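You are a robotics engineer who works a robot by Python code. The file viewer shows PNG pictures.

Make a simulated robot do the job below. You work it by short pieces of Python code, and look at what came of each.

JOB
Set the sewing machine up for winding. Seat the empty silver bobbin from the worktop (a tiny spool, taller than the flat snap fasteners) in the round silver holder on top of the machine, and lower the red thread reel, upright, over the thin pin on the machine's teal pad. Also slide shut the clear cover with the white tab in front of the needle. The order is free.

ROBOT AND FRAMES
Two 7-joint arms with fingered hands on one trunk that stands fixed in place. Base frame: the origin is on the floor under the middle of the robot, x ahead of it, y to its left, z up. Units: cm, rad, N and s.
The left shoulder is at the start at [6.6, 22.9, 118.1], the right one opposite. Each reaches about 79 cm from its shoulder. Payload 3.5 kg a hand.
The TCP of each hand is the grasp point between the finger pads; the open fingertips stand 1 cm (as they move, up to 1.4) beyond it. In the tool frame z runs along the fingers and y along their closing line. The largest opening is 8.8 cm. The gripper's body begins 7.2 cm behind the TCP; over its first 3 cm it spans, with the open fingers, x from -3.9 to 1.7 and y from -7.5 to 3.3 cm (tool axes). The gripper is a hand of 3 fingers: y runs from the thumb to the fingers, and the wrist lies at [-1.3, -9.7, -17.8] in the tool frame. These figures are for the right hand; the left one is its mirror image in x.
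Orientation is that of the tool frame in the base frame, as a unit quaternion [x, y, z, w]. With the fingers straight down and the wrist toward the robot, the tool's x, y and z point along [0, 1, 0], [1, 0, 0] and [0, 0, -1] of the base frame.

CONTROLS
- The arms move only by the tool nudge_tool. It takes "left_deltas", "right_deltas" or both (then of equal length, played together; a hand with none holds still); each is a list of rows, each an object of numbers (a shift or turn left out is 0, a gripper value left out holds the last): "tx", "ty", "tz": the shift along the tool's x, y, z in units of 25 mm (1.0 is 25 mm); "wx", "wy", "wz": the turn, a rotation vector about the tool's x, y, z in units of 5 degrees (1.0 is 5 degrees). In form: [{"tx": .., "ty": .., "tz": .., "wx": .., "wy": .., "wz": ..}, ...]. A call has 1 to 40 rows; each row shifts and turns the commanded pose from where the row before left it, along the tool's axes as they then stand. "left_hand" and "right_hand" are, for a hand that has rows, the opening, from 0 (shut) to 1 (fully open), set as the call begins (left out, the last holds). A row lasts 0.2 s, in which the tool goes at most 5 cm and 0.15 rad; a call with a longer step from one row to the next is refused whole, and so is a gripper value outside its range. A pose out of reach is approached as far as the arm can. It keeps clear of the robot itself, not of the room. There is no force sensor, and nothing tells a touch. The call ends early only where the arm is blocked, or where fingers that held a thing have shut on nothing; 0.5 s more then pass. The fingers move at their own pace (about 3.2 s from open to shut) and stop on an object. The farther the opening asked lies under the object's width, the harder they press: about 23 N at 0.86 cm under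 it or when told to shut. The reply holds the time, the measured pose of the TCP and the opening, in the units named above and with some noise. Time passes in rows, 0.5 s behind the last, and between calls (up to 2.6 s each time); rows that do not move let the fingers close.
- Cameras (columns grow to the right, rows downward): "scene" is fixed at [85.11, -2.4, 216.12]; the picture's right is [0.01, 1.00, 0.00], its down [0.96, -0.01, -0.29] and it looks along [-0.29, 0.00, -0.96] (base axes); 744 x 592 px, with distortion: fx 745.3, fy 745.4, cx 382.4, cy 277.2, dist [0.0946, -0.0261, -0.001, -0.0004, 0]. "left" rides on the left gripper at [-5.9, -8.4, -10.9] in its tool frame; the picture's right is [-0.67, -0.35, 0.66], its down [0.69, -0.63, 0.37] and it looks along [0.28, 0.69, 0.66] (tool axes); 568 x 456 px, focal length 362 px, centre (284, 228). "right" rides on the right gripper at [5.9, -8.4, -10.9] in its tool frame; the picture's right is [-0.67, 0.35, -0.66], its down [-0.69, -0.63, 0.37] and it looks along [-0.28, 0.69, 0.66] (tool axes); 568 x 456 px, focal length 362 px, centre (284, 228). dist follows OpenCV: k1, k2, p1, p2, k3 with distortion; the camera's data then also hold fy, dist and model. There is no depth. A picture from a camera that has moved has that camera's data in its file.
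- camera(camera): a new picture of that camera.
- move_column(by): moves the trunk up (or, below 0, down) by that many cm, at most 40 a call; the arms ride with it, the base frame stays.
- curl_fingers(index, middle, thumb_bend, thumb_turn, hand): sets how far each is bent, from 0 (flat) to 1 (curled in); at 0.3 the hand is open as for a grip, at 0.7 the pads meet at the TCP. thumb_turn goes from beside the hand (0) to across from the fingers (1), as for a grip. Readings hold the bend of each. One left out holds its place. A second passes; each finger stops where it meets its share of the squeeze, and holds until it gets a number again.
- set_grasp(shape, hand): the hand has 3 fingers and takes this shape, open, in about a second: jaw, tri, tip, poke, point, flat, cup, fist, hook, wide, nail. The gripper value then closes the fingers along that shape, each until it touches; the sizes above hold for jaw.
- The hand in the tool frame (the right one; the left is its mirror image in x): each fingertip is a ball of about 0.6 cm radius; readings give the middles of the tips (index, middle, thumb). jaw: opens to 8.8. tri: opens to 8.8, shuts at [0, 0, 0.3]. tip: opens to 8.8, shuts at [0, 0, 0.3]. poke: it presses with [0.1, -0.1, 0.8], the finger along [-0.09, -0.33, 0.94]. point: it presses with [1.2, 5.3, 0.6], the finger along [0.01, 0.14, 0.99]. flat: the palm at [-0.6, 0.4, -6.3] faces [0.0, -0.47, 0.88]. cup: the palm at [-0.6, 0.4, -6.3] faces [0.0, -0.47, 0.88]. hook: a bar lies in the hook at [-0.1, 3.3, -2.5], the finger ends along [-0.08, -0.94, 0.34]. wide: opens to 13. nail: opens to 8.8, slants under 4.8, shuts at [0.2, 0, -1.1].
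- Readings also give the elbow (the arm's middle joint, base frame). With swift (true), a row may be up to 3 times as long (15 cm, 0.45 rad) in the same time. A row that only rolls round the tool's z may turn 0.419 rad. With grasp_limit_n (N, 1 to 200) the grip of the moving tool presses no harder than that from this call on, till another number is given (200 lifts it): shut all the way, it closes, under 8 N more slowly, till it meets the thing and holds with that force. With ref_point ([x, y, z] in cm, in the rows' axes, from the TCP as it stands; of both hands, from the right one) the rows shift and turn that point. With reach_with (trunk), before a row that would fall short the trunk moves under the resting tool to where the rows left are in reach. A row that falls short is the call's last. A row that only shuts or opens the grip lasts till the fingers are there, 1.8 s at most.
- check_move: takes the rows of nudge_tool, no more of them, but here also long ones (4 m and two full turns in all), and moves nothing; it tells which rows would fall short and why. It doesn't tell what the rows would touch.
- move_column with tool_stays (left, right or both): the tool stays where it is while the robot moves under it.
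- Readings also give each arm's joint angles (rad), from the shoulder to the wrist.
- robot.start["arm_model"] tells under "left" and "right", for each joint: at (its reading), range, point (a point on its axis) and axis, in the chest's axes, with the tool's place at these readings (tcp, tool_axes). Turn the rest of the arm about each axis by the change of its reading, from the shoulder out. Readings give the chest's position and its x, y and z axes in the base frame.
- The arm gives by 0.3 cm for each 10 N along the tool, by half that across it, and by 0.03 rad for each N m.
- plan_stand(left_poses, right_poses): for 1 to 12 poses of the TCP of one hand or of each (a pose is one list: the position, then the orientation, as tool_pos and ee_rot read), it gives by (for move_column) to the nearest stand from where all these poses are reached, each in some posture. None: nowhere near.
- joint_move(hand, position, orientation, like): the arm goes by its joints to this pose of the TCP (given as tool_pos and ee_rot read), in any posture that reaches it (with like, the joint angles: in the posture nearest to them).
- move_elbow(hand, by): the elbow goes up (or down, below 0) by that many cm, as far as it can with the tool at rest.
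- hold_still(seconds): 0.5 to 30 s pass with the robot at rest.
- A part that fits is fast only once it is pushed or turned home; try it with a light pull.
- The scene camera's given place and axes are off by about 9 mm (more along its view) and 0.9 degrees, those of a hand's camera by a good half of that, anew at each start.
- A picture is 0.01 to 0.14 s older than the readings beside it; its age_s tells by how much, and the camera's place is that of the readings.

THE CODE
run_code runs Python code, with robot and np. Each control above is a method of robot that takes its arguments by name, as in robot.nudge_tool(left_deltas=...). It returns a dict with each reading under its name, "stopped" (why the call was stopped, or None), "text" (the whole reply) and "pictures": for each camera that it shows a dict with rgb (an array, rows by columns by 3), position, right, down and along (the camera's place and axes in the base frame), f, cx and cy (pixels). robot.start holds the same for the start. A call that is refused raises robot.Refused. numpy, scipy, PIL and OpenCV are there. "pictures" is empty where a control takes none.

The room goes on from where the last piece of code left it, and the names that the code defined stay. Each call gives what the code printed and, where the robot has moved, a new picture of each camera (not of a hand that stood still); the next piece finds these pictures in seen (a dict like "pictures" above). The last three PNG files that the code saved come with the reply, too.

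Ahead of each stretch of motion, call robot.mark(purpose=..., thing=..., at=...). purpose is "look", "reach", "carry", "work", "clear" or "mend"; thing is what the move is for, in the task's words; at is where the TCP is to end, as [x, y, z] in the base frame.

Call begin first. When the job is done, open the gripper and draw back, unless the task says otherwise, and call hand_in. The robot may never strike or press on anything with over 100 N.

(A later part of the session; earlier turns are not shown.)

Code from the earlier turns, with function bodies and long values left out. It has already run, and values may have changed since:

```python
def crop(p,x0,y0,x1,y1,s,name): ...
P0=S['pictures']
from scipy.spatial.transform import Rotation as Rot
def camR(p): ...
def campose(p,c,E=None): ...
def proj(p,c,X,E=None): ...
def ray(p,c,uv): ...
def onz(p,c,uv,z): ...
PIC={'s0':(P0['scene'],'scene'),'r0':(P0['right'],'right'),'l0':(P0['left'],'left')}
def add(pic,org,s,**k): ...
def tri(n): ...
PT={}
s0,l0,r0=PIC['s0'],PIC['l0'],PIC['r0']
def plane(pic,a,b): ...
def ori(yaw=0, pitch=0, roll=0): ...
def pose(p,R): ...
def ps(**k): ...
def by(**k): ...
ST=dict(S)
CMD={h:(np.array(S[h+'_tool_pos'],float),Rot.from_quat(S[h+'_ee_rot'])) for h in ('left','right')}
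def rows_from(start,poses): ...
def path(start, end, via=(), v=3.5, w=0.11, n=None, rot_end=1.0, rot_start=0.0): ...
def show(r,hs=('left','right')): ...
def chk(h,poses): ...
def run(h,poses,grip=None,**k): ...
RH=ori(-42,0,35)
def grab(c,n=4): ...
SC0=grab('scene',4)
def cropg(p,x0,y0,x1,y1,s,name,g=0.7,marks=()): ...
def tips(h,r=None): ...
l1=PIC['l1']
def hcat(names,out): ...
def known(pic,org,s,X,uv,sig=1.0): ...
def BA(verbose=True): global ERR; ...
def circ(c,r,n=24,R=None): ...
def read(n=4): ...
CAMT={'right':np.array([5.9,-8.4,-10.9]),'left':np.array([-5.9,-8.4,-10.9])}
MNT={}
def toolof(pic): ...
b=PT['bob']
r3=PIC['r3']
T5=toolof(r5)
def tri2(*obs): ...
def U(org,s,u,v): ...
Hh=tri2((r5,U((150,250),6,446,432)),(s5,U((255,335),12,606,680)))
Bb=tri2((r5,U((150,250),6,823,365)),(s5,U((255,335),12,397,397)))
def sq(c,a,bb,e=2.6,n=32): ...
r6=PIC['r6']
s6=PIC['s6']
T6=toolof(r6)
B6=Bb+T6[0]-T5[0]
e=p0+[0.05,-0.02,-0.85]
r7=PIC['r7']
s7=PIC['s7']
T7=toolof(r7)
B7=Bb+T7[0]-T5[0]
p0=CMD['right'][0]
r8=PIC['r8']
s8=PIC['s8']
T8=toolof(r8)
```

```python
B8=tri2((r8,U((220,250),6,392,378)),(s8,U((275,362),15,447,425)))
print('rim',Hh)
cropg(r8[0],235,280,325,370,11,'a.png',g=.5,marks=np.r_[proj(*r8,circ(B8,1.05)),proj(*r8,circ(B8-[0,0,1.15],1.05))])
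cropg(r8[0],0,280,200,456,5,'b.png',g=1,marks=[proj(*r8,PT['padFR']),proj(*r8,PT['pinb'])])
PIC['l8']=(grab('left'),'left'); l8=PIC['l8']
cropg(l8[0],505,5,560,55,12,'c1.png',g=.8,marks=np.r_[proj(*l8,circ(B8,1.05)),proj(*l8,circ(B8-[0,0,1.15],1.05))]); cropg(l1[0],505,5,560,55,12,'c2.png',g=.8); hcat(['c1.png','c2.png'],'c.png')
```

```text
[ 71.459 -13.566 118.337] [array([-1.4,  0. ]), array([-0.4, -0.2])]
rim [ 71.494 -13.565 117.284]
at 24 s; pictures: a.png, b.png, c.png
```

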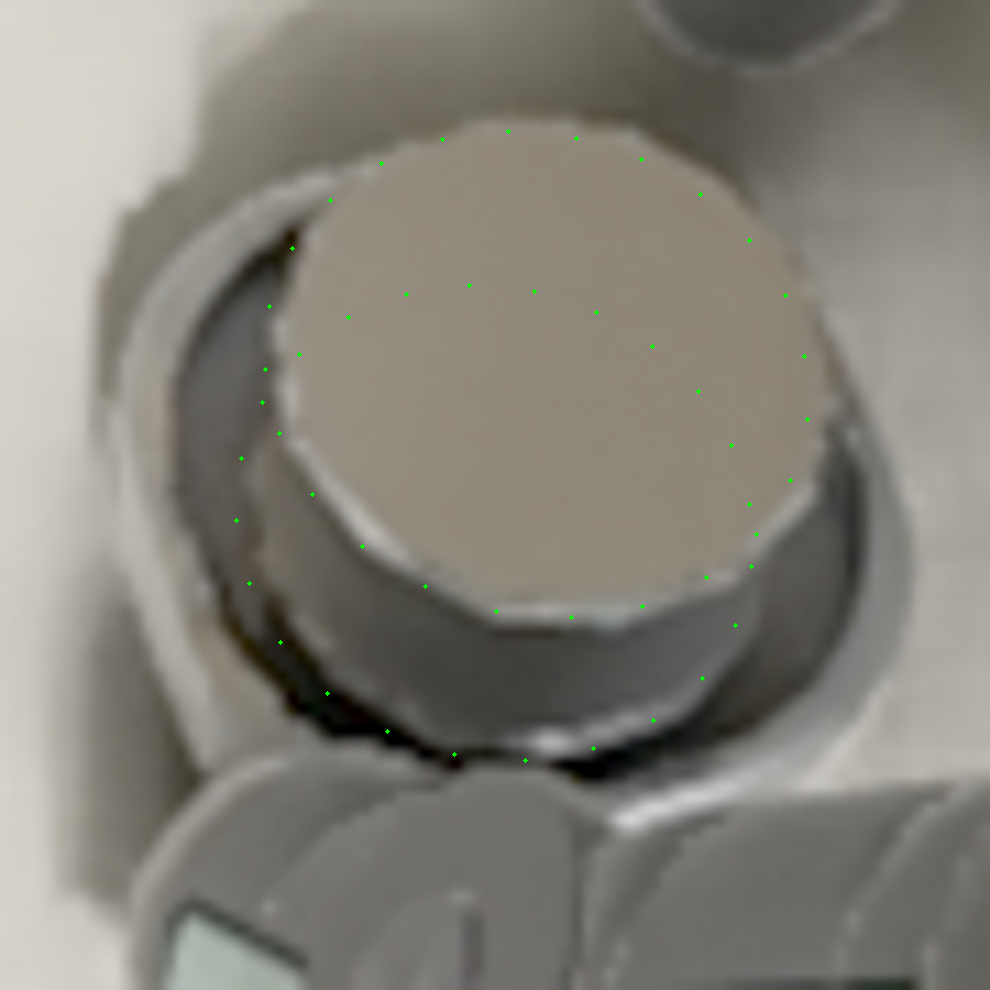

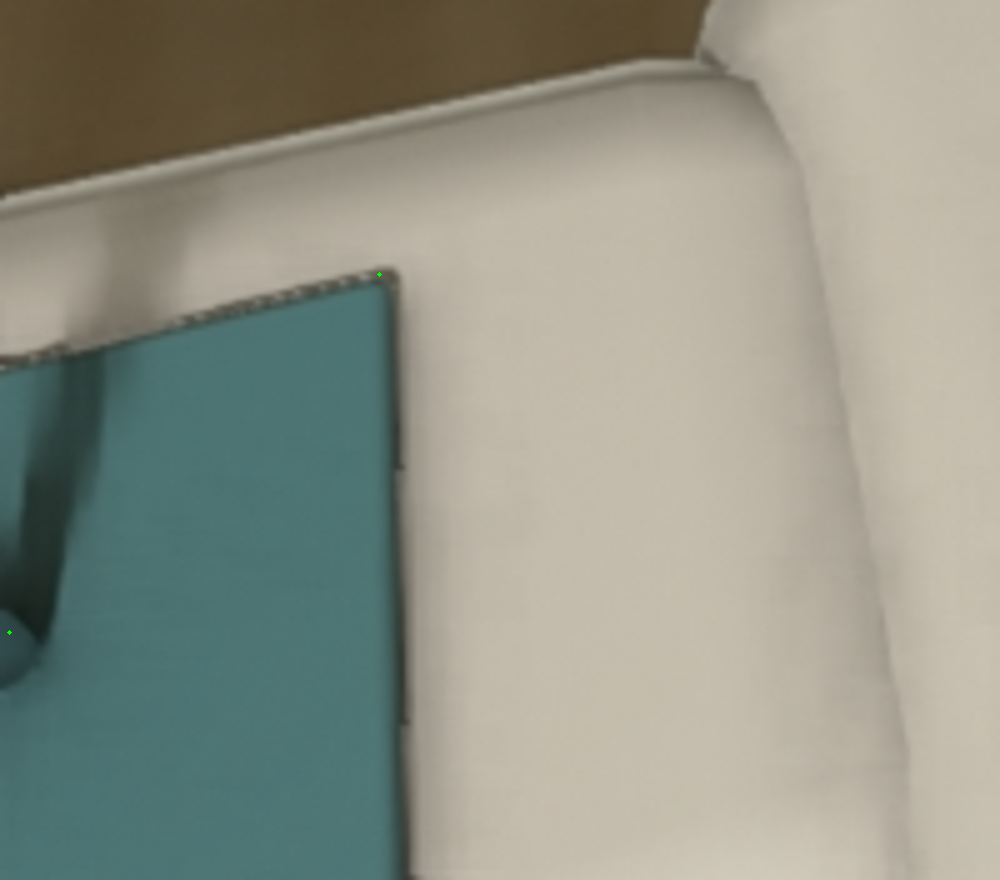

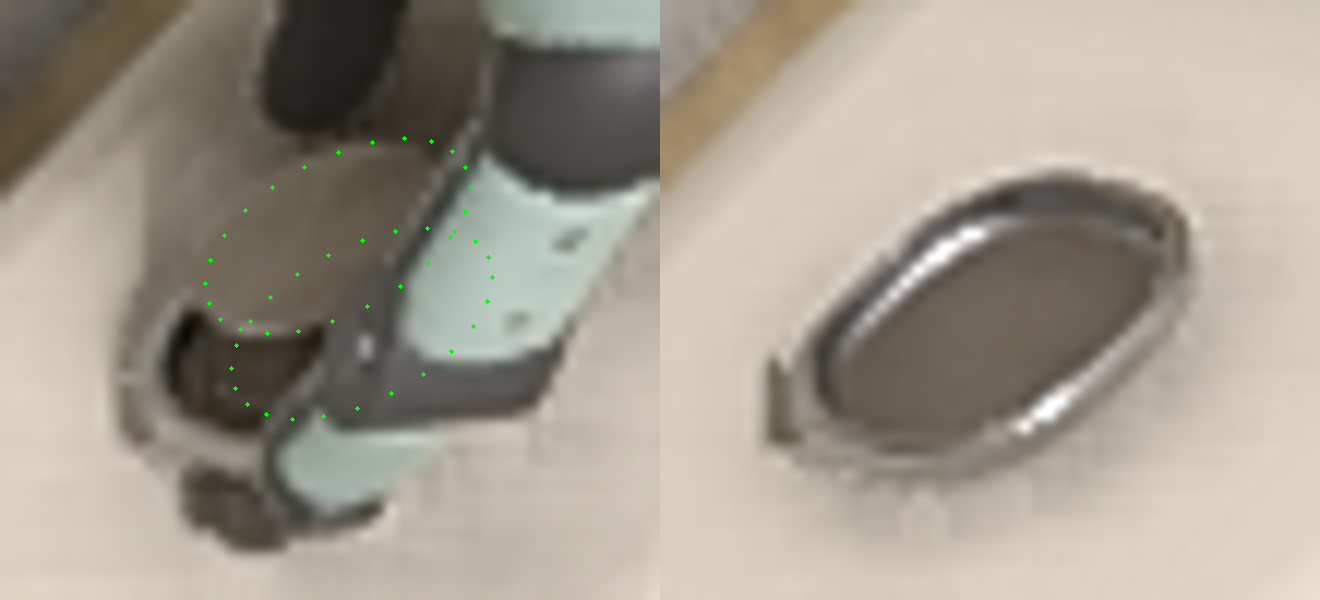

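```python
def vcam(h,p,R):
    Rc=(R*MNT[h][1]).as_matrix()
    return ({'position':np.array(p)+R.apply(MNT[h][0]),'right':Rc[:,0],'down':Rc[:,1],'along':Rc[:,2],'f':362.,'cx':284.,'cy':228.},h)
for p,R in [([55,-27,124],ori(10,15,35)),([56,-25,123],ori(15,15,35)),([56,-25,123],ori(20,10,35))]:
    vc=vcam('right',p,R); print(vc[0]['position'],proj(*vc,np.array([PT['pinb'],PT['pin'],PT['pin']+[0,0,6],B8])).tolist())
red=PT['red']; pin=PT['pin']
for roll in (-55,-60,-65):
  for yr in (60,72):
    print(roll,yr,[by(left_poses=[pose([red[0],red[1],92.5],ori(yr,0,roll)),pose([red[0],red[1],100],ori(yr,0,roll)),pose([pin[0],pin[1],119.5],ori(y,0,roll)),pose([pin[0],pin[1],124],ori(y,0,roll))]) for y in (25,35,45,55)])
cropg(l1[0],440,250,515,330,12,'a.png',g=1)
cropg(SC0,462,310,505,365,16,'b.png',g=1)
cropg(P0['right'],10,80,90,140,12,'c.png',g=1)
```

```text
[ 44.062 -30.443 133.8  ] [[152.05612327076292, 163.98447282240463], [152.60432819725673, 139.13613549926066], [155.90650652495762, 78.76145446173342], [232.16151731361947, 192.6642675296843]]
[ 45.404 -29.383 132.8  ] [[183.0537405742008, 165.51741769911098], [184.82737642874207, 140.1375134154614], [191.1245901217003, 78.37238016278562], [263.1986905678383, 197.6836599569583]]
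[ 46.67  -29.983 133.753] [[209.4401015376883, 149.5732130680978], [211.06749799214816, 124.35260872478635], [217.1098129613664, 61.8614433609296], [285.8344443624803, 184.73024616701503]]
-55 60 [-10.0, -10.0, -10.0, -10.0]
-55 72 [-10.0, -10.0, -10.0, -10.0]
-60 60 [-10.0, -10.0, -10.0, -10.0]
-60 72 [-10.0, -10.0, -10.0, -10.0]
-65 60 [-10.0, -10.0, -10.0, -10.0]
-65 72 [-10.0, -10.0, -10.0, -10.0]
at 24 s; pictures: scene, a.png, b.png, c.png
```

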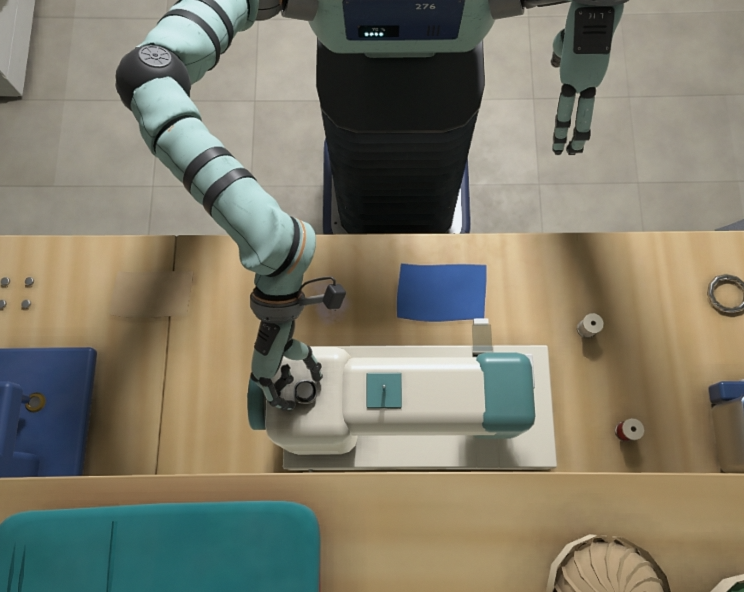

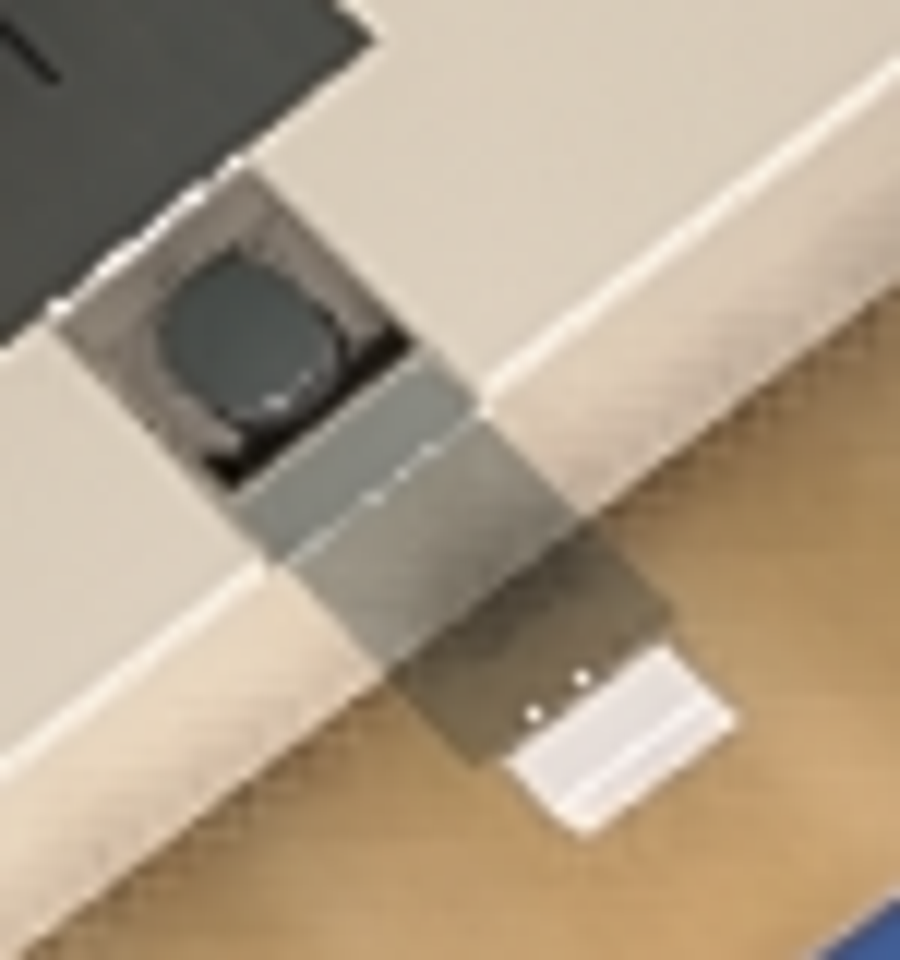

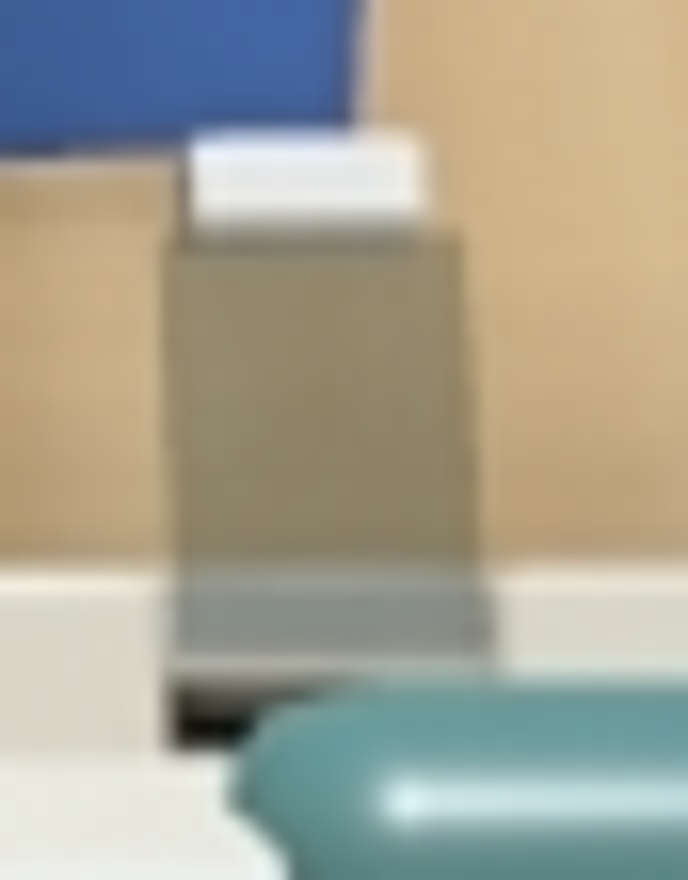

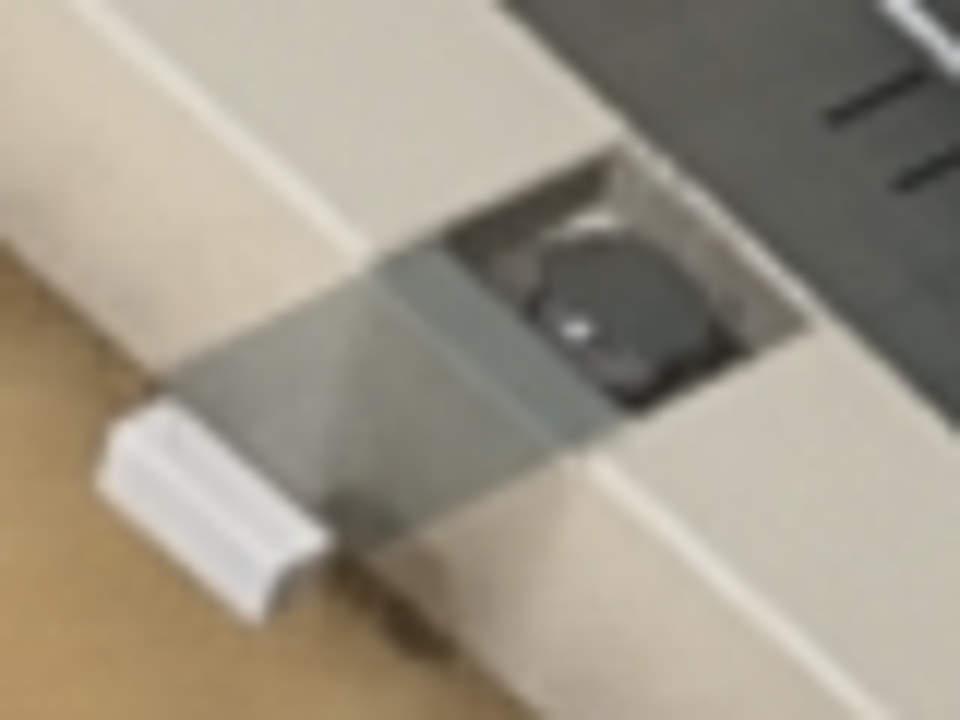

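```python
L=lambda u,v:(l1,U((440,250),12,u,v)); Sx=lambda u,v:(s0,U((462,310),16,u,v)); Rx=lambda u,v:(r0,U((10,80),12,u,v))
tabTL=tri2(L(556,810),Sx(425,131),Rx(112,430)); tabTR=tri2(L(713,693),Sx(190,131),Rx(277,572))
tabBL=tri2(L(585,838),Rx(95,485)); tabBR=tri2(L(740,718),Rx(258,622))
tri2(L(238,505),Sx(497,655),Rx(437,238)); tri2(L(52,320),Rx(620,140)); tri2(L(248,165),Rx(812,322))
RP=ori(12,12,35); pr=np.array([55.,-26,133])
p0=CMD['right'][0]
pp=path(CMD['right'],(pr,RP),via=[p0+[-1,-0.5,7]],rot_start=0.15,w=0.12,v=3)
c=robot.check_move(right_deltas=rows_from(CMD['right'],pp))['text']; print(len(pp),c)
if 'every row' in c:
    robot.mark(purpose='clear',thing='empty silver bobbin',at=pr.tolist())
    r=run('right',pp)
    PIC['r9']=(grab('right'),'right'); r9=PIC['r9']; PIC['l9']=(grab('left'),'left'); l9=PIC['l9']
    cropg(l9[0],505,5,560,55,12,'c1.png',g=.8); u,v=proj(*r9,B8).astype(int); cropg(r9[0],u-30,v-20,u+30,v+35,12,'c2.png',g=.8); hcat(['c1.png','c2.png'],'c.png')
```

```text
[56.568 13.801 95.895] [array([0.3, 0.4]), array([-0.2,  0.2]), array([ 0.1, -0.3])]
[56.564 11.439 95.919] [array([0.6, 0.1]), array([0. , 0.2]), array([-0.1, -0.3])]
[56.631 13.865 94.439] [array([-0. , -0.1]), array([-0.1, -0. ])]
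[56.667 11.504 94.467] [array([-0. , -0.1]), array([-0.1, -0. ])]
[61.977 14.187 95.887] [array([-0.4,  0. ]), array([-0.7,  0. ]), array([-0.5, -0.2])]
[65.584 14.348 95.579] [array([0. , 0.2]), array([0.2, 0. ])]
[65.464 11.036 95.695] [array([0. , 0.3]), array([0.3, 0. ])]
13 right hand would fall short: row 12, 13 (row 12: joint 7 at its end (1 is at the shoulder); short by 1.1 cm and 0.052 rad; another posture of the arm reaches the last pose; with reach_with the robot looks for a place from which the rows are in reach)
right fingertips at the last pose, as now bent (base frame): [[57.0, -25.2, 133.4], [54.6, -28.9, 135.9], [52.5, -26.2, 132.4]]
at 24 s; pictures: scene
```

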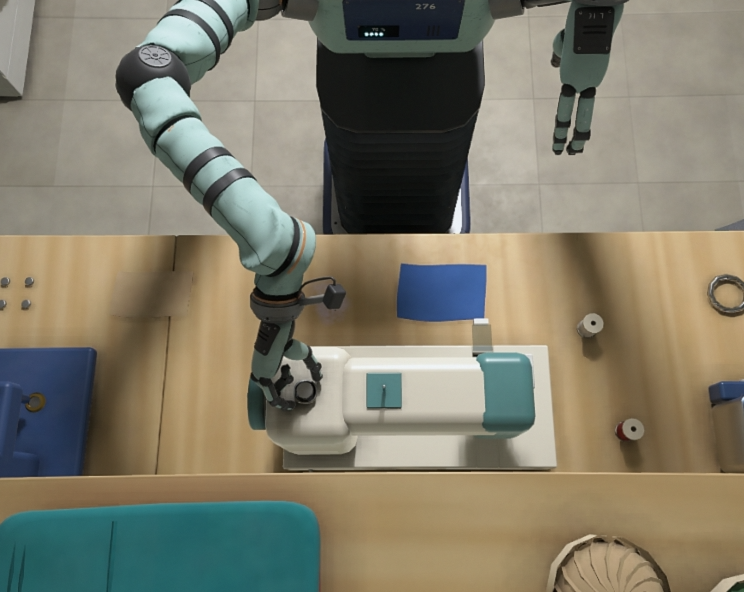

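```python
for pr,a in [([56,-24,132],(0,12,30)),([56,-24,132],(5,15,25)),([57,-24,132],(10,15,20)),([56,-22,132],(0,15,25))]:
    R=ori(*a); vc=vcam('right',np.array(pr)-[0,0,10],R); print(a,vc[0]['position'],proj(*vc,np.array([PT['pinb'],PT['pin']+[0,0,6],tabTL,[65.5,12.6,95.7]])).round().tolist())
    pp=path(CMD['right'],(np.array(pr,float),R),via=[p0+[-1,-0.5,7]],rot_start=0.15,w=0.12,v=3); chk('right',pp)
```

```text
(0, 12, 30) [ 45.142 -24.404 132.462] [[112.0, 130.0], [115.0, 22.0], [-167.0, 314.0], [-53.0, 266.0]]
11 every row is in reach
right fingertips at the last pose, as now bent (base frame): [[58.1, -23.7, 132.4], [54.9, -26.5, 135.2], [53.5, -23.7, 131.4]]
(5, 15, 25) [ 44.596 -24.309 131.868] [[127.0, 122.0], [145.0, 18.0], [-180.0, 274.0], [-58.0, 239.0]]
12 every row is in reach
right fingertips at the last pose, as now bent (base frame): [[58.1, -23.5, 132.5], [54.9, -26.3, 135.3], [53.6, -23.9, 131.3]]
(10, 15, 20) [ 45.505 -24.228 131.764] [[138.0, 109.0], [167.0, 5.0], [-187.0, 230.0], [-59.0, 208.0]]
13 every row is in reach
right fingertips at the last pose, as now bent (base frame): [[59.1, -23.4, 132.5], [56.0, -26.1, 135.5], [54.6, -24.2, 131.3]]
(0, 15, 25) [ 44.612 -21.314 131.868] [[121.0, 129.0], [138.0, 21.0], [-215.0, 306.0], [-81.0, 258.0]]
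11 every row is in reach
right fingertips at the last pose, as now bent (base frame): [[58.1, -21.8, 132.5], [54.7, -24.2, 135.3], [53.6, -21.8, 131.3]]
at 24 s; pictures: scene
```

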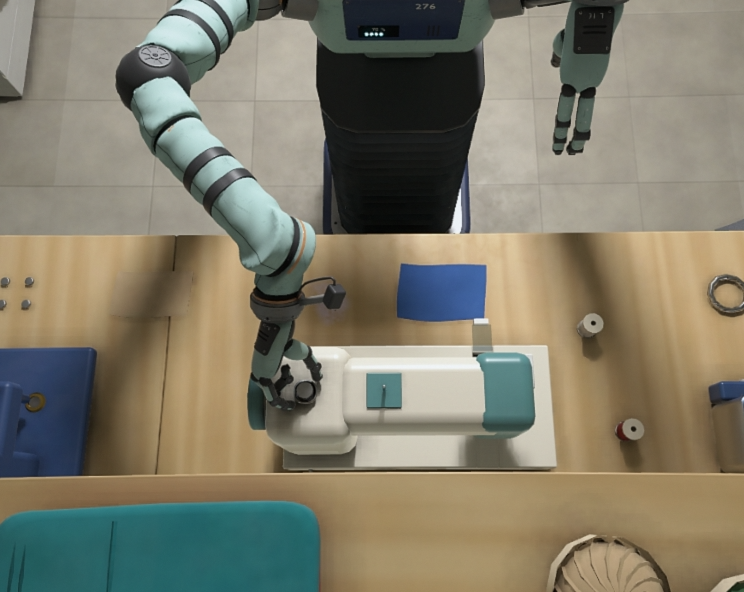

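```python
RP=ori(0,20,27); pr=np.array([57.,-24,132.5])
pp=path(CMD['right'],(pr,RP),via=[p0+[-1,-0.5,7]],rot_start=0.15,w=0.12,v=3)
c=robot.check_move(right_deltas=rows_from(CMD['right'],pp))['text']; print(len(pp),c)
assert 'every row' in c
robot.mark(purpose='clear',thing='empty silver bobbin',at=pr.tolist())
r=run('right',pp)
PIC['r9']=(grab('right'),'right'); r9=PIC['r9']; PIC['l9']=(grab('left'),'left'); l9=PIC['l9']
cropg(l9[0],505,5,560,55,12,'c1.png',g=.8); u,v=proj(*r9,B8).astype(int); cropg(r9[0],u-30,v-20,u+30,v+35,12,'c2.png',g=.8); hcat(['c1.png','c2.png'],'c.png')
robot.mark(purpose='reach',thing='red thread reel',at=[73.8,35.8,92.7])
r=robot.move_column(by=-10); show(r); print(r['chest axes'])
```

```text
11 every row is in reach
right fingertips at the last pose, as now bent (base frame): [[59.1, -23.8, 133.2], [55.4, -26.3, 135.6], [54.7, -23.8, 131.6]]
t 27.2 stopped None
right [56.83, -24.03, 132.61] cmd [ 57.  -24.  132.5] rot err deg [-0.061 -0.076 -0.14 ] gap 3.55 bend [0.54, 0.93, 0.54, 1.0] 
  tips [[-0.02, 2.3, 0.32], [-0.72, -0.31, -4.0], [0.02, -2.35, 0.32]] q [2.119, 1.499, -1.354, 1.602, -1.655, 1.098, -2.663] elbow [20.23, -46.53, 130.71]
chest [1.55, -0.16, 115.15] [-22.8, 22.6]
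t 29.0 stopped None
left [45.83, 15.02, 135.6] cmd [ 46.09  15.17 145.37] rot err deg [ 0.081 -0.081  0.   ] gap 8.75 bend [0.3, 0.3, 0.3, 0.97] 
  tips [[-0.51, 4.88, 0.19], [0.91, 4.95, 0.31], [-0.03, -5.02, 0.11]] q [2.951, 0.99, -1.614, 1.065, 2.808, -2.36, 1.58] elbow [23.19, 31.7, 132.8]
right [56.65, -23.94, 122.93] cmd [ 57.  -24.  132.5] rot err deg [-0.054 -0.231 -0.177] gap 3.55 bend [0.54, 0.93, 0.54, 1.0] 
  tips [[-0.02, 2.3, 0.32], [-0.72, -0.31, -4.0], [0.02, -2.35, 0.32]] q [1.976, 1.548, -0.852, 1.712, -1.881, 1.393, -2.663] elbow [25.26, -48.02, 116.35]
chest [5.74, 0.03, 104.25] [-12.8, 32.6]
[[0.9602, 0.0002, -0.2792], [0.0, 1.0, 0.0008], [0.2792, -0.0008, 0.9602]]
at 29 s; pictures: scene, right, left, c.png
```

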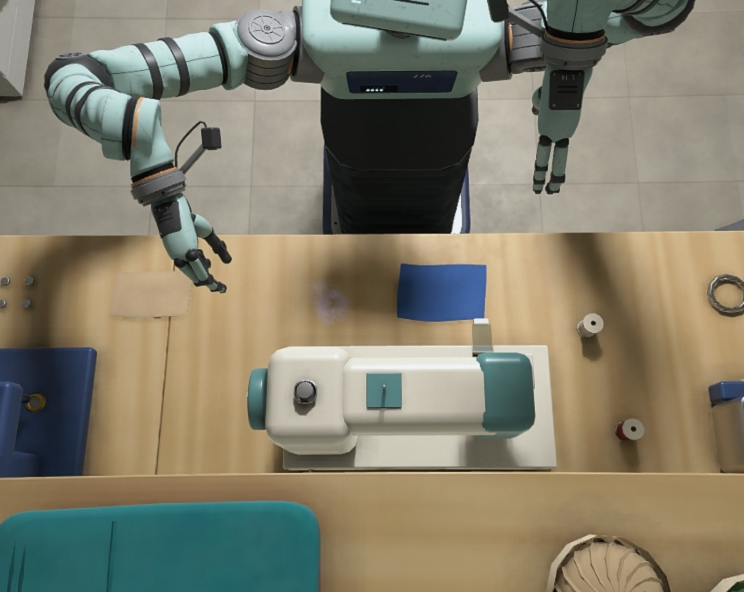

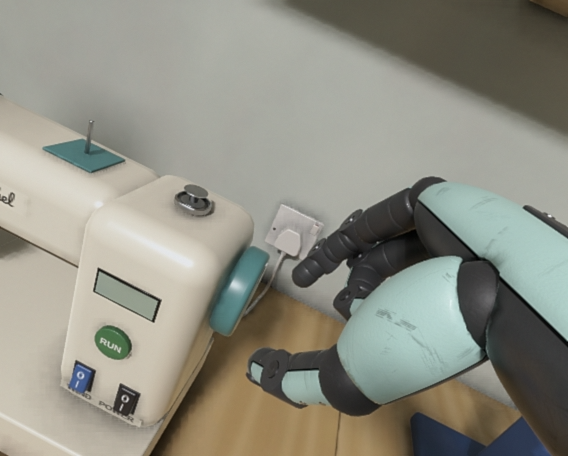

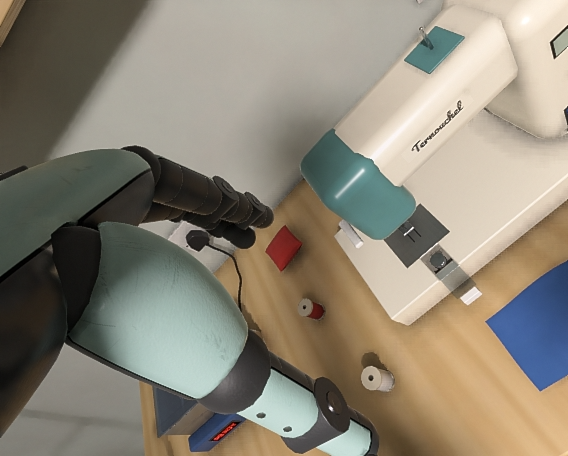

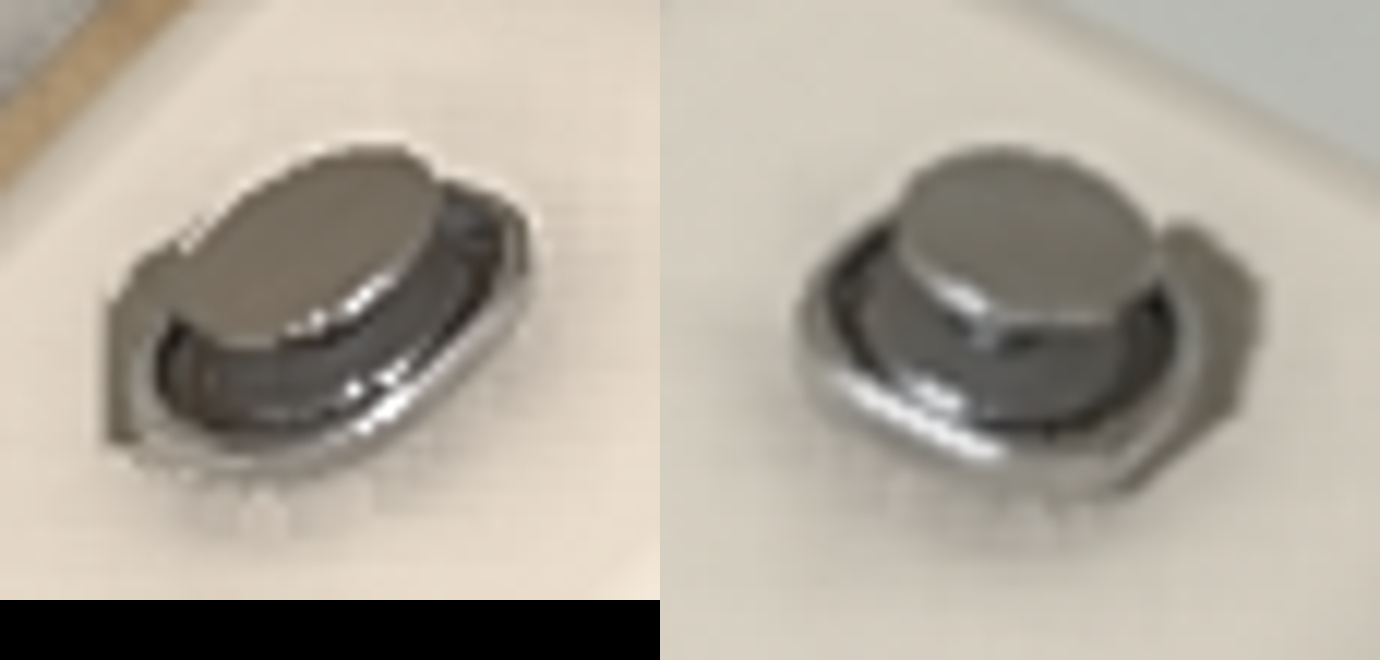

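```python
PIC['r10']=(grab('right'),'right'); r10=PIC['r10']; PIC['l10']=(grab('left'),'left'); l10=PIC['l10']; PIC['s10']=(grab('scene'),'scene'); s10=PIC['s10']
print(toolof(l10)[0],toolof(r10)[0])
print(robot.check_move(left_deltas=[{'tx':0}])['text'])
CMD['left']=(np.array(ST['left_tool_pos'],float),Rot.from_quat(ST['left_ee_rot'])); CMD['right']=(np.array(ST['right_tool_pos'],float),Rot.from_quat(ST['right_ee_rot']))
print(tips('left'))
names=['padFL','padFR','padNL','padNR','pin','pinb']
cropg(r10[0],30,105,230,225,7,'a.png',g=.8,marks=[proj(*r10,PT[n]) for n in names])
cropg(l10[0],395,15,475,85,9,'c1.png',g=.9,marks=[proj(*l10,PT[n]) for n in names]); cropg(l10[0],290,290,335,330,14,'c2.png',g=.9,marks=[proj(*l10,PT['red'])]); hcat(['c1.png','c2.png'],'b.png')
print('lever'); tri2((l0,U((300,180),5,478,432)),(l10,(358,243)))
for yr,roll in [(60,-55),(65,-60),(72,-60)]:
    RR=ori(yr,0,roll); RN=ori(35,0,roll)
    pp=path(CMD['left'],(np.array([69,35,99.]),RR),via=[[54,32,120]])
    chk('left',pp+[(np.array([73.8,35.8,92.7]),RR),(np.array([73,35.8,99]),RR),(np.array([66,30,126]),RR),(np.array([71.1,-3.1,124]),RN),(np.array([71.1,-3.1,119.8]),RN)])
```

```text
[ 45.891  15.154 135.532] [ 56.733 -23.944 122.865]
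every row is in reach
left fingertips at the last pose, as now bent (base frame): [[50.8, 14.6, 135.4], [50.9, 16.0, 135.3], [40.9, 15.1, 135.5]]
[[ 50.71   14.51  135.416]
 [ 50.78   15.93  135.298]
 [ 40.81   14.99  135.483]]
lever
[ 64.911  17.302 109.663] [array([-0.4,  0.6]), array([ 0.4, -0.7])]
24 every row is in reach
left fingertips at the last pose, as now bent (base frame): [[75.4, -0.6, 120.2], [75.0, 0.1, 119.0], [67.0, -6.0, 119.8]]
24 every row is in reach
left fingertips at the last pose, as now bent (base frame): [[75.4, -0.6, 120.1], [75.1, 0.0, 118.9], [67.1, -6.0, 119.8]]
25 every row is in reach
left fingertips at the last pose, as now bent (base frame): [[75.3, -0.6, 120.1], [75.1, 0.0, 118.9], [67.0, -6.0, 119.8]]
at 29 s; pictures: scene, a.png, b.png
```

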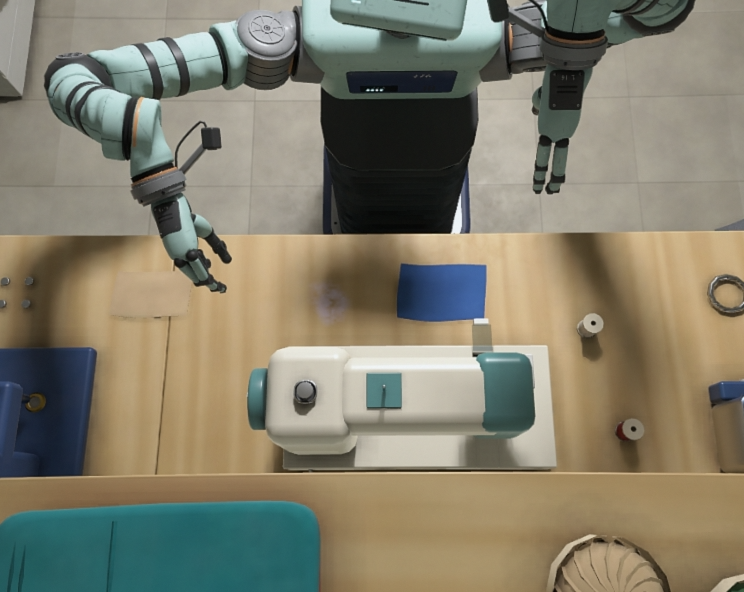

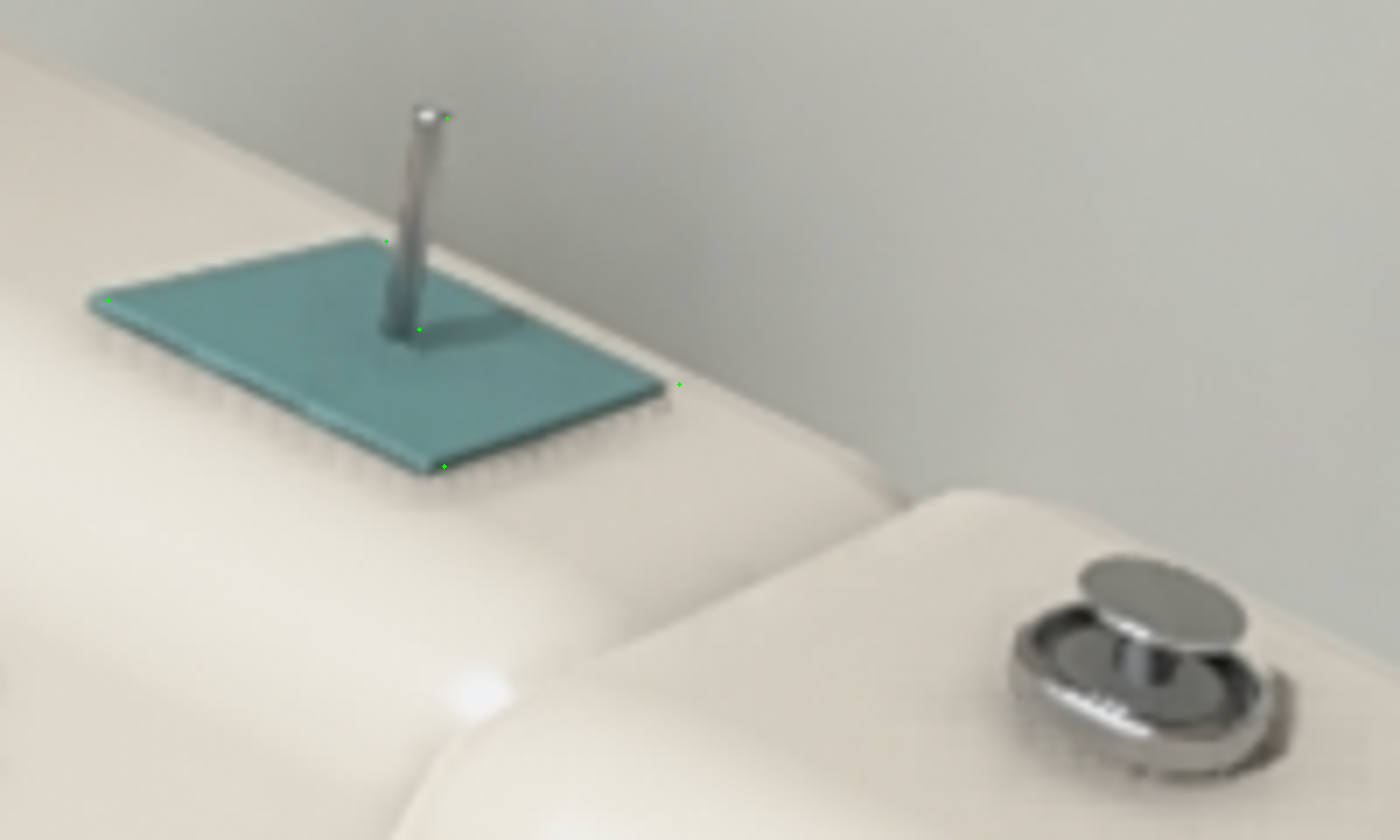

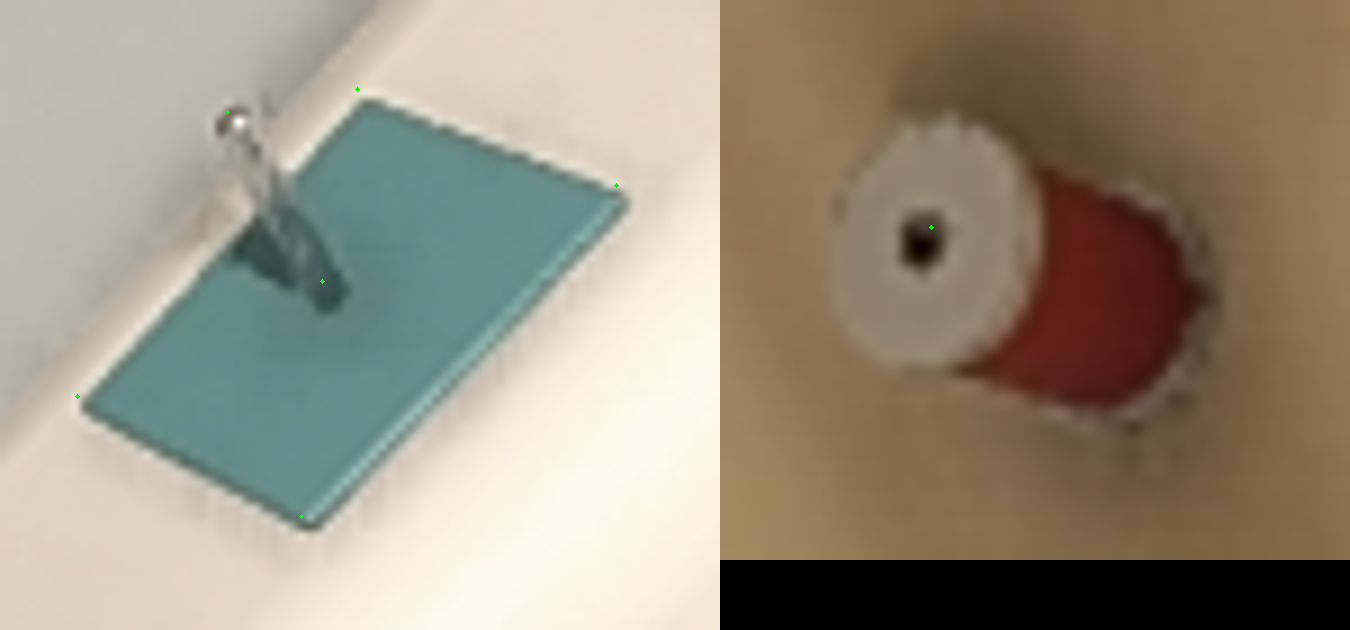

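```python
ROLL=-57; RR=ori(56,0,ROLL); RN=ori(35,0,ROLL)
CMD['left']=(np.array([45.91,15.11,135.6]),CMD['left'][1])
pre=np.array([70.3,38.0,97.2])
pp=path(CMD['left'],(pre,RR),via=[[54,36,120]],v=3.5)
c=robot.check_move(left_deltas=rows_from(CMD['left'],pp+[(np.array([74.2,35.8,92.5]),RR),(np.array([73,35.8,99]),RR),(np.array([66,30,126]),RR),(np.array([71.8,-3.4,124.5]),RN),(np.array([71.8,-3.4,119.5]),RN)]))['text']; print(c)
W=np.array([1.3,-9.7,-17.8])
print(np.array([np.r_[p,p+R.apply(W),p+R.apply(CAMT['left'])] for p,R in pp[::2]+pp[-1:]]))
print('wrist at grasp',np.array([73.9,35.9,92.9])+RR.apply(W))
assert 'every row' in c
robot.mark(purpose='reach',thing='red thread reel',at=[73.9,35.9,92.9])
r=run('left',pp,grip=0.72)
PIC['l11']=(grab('left'),'left'); l11=PIC['l11']; PIC['s11']=(grab('scene'),'scene'); s11=PIC['s11']
T11=toolof(l11); t11=T11[0]+T11[1].apply(np.array(ST['left_fingertips'])); print(T11[0])
red=PT['red']
cropg(l11[0],220,200,420,430,5,'a.png',marks=np.r_[proj(*l11,t11),proj(*l11,circ(red,1.65)),proj(*l11,circ(red-[0,0,4.5],1.65))])
cropg(s11[0],600,360,690,460,10,'b.png',marks=np.r_[proj(*s11,t11),proj(*s11,circ(red,1.65))])
```

```text
every row is in reach
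left fingertips at the last pose, as now bent (base frame): [[76.0, -1.0, 119.9], [75.7, -0.3, 118.7], [67.7, -6.3, 119.5]]
[[ 46.004  15.352 135.419  36.22   16.672 153.171  37.589   9.451 146.306]
 [ 46.784  17.256 133.938  36.523  18.922 151.39   38.365  11.475 144.887]
 [ 48.484  20.878 130.826  37.251  23.13  147.601  40.037  15.342 141.88 ]
 [ 51.     25.201 126.442  38.48   27.995 142.192  42.479  19.992 137.598]
 [ 53.833  28.96  121.744  40.046  32.025 136.343  45.196  24.078 132.958]
 [ 56.959  32.093 116.78   41.964  35.15  130.137  48.167  27.526 128.006]
 [ 60.338  34.563 111.611  44.229  37.332 123.671  51.357  30.291 122.803]
 [ 63.92   36.369 106.306  46.826  38.58  117.054  54.722  32.362 117.419]
 [ 67.385  37.476 101.313  49.517  38.94  110.864  57.965  33.68  112.315]
 [ 69.566  37.9    98.229  51.298  38.804 107.065  60.003  34.217 109.145]
 [ 70.3    38.     97.2    51.913  38.702 105.804  60.688  34.351 108.085]
 [ 70.3    38.     97.2    51.913  38.702 105.804  60.688  34.351 108.085]]
wrist at grasp [ 55.513  36.602 101.504]
t 34.3 stopped None
left [70.33, 37.94, 97.1] cmd [70.3 38.  97.2] rot err deg [-0.205 -0.139  0.176] gap 6.44 bend [0.41, 0.41, 0.41, 0.99] 
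  tips [[-0.47, 3.75, 0.4], [0.91, 3.8, 0.28], [0.08, -3.8, 0.33]] q [1.735, 1.574, -1.543, 1.723, 0.873, -0.745, 2.71] elbow [25.28, 49.51, 111.5]
chest [5.7, 0.07, 104.13] [-12.8, 32.6]
[70.265 37.958 96.832]
at 34 s; pictures: scene, left, a.png, b.png
```

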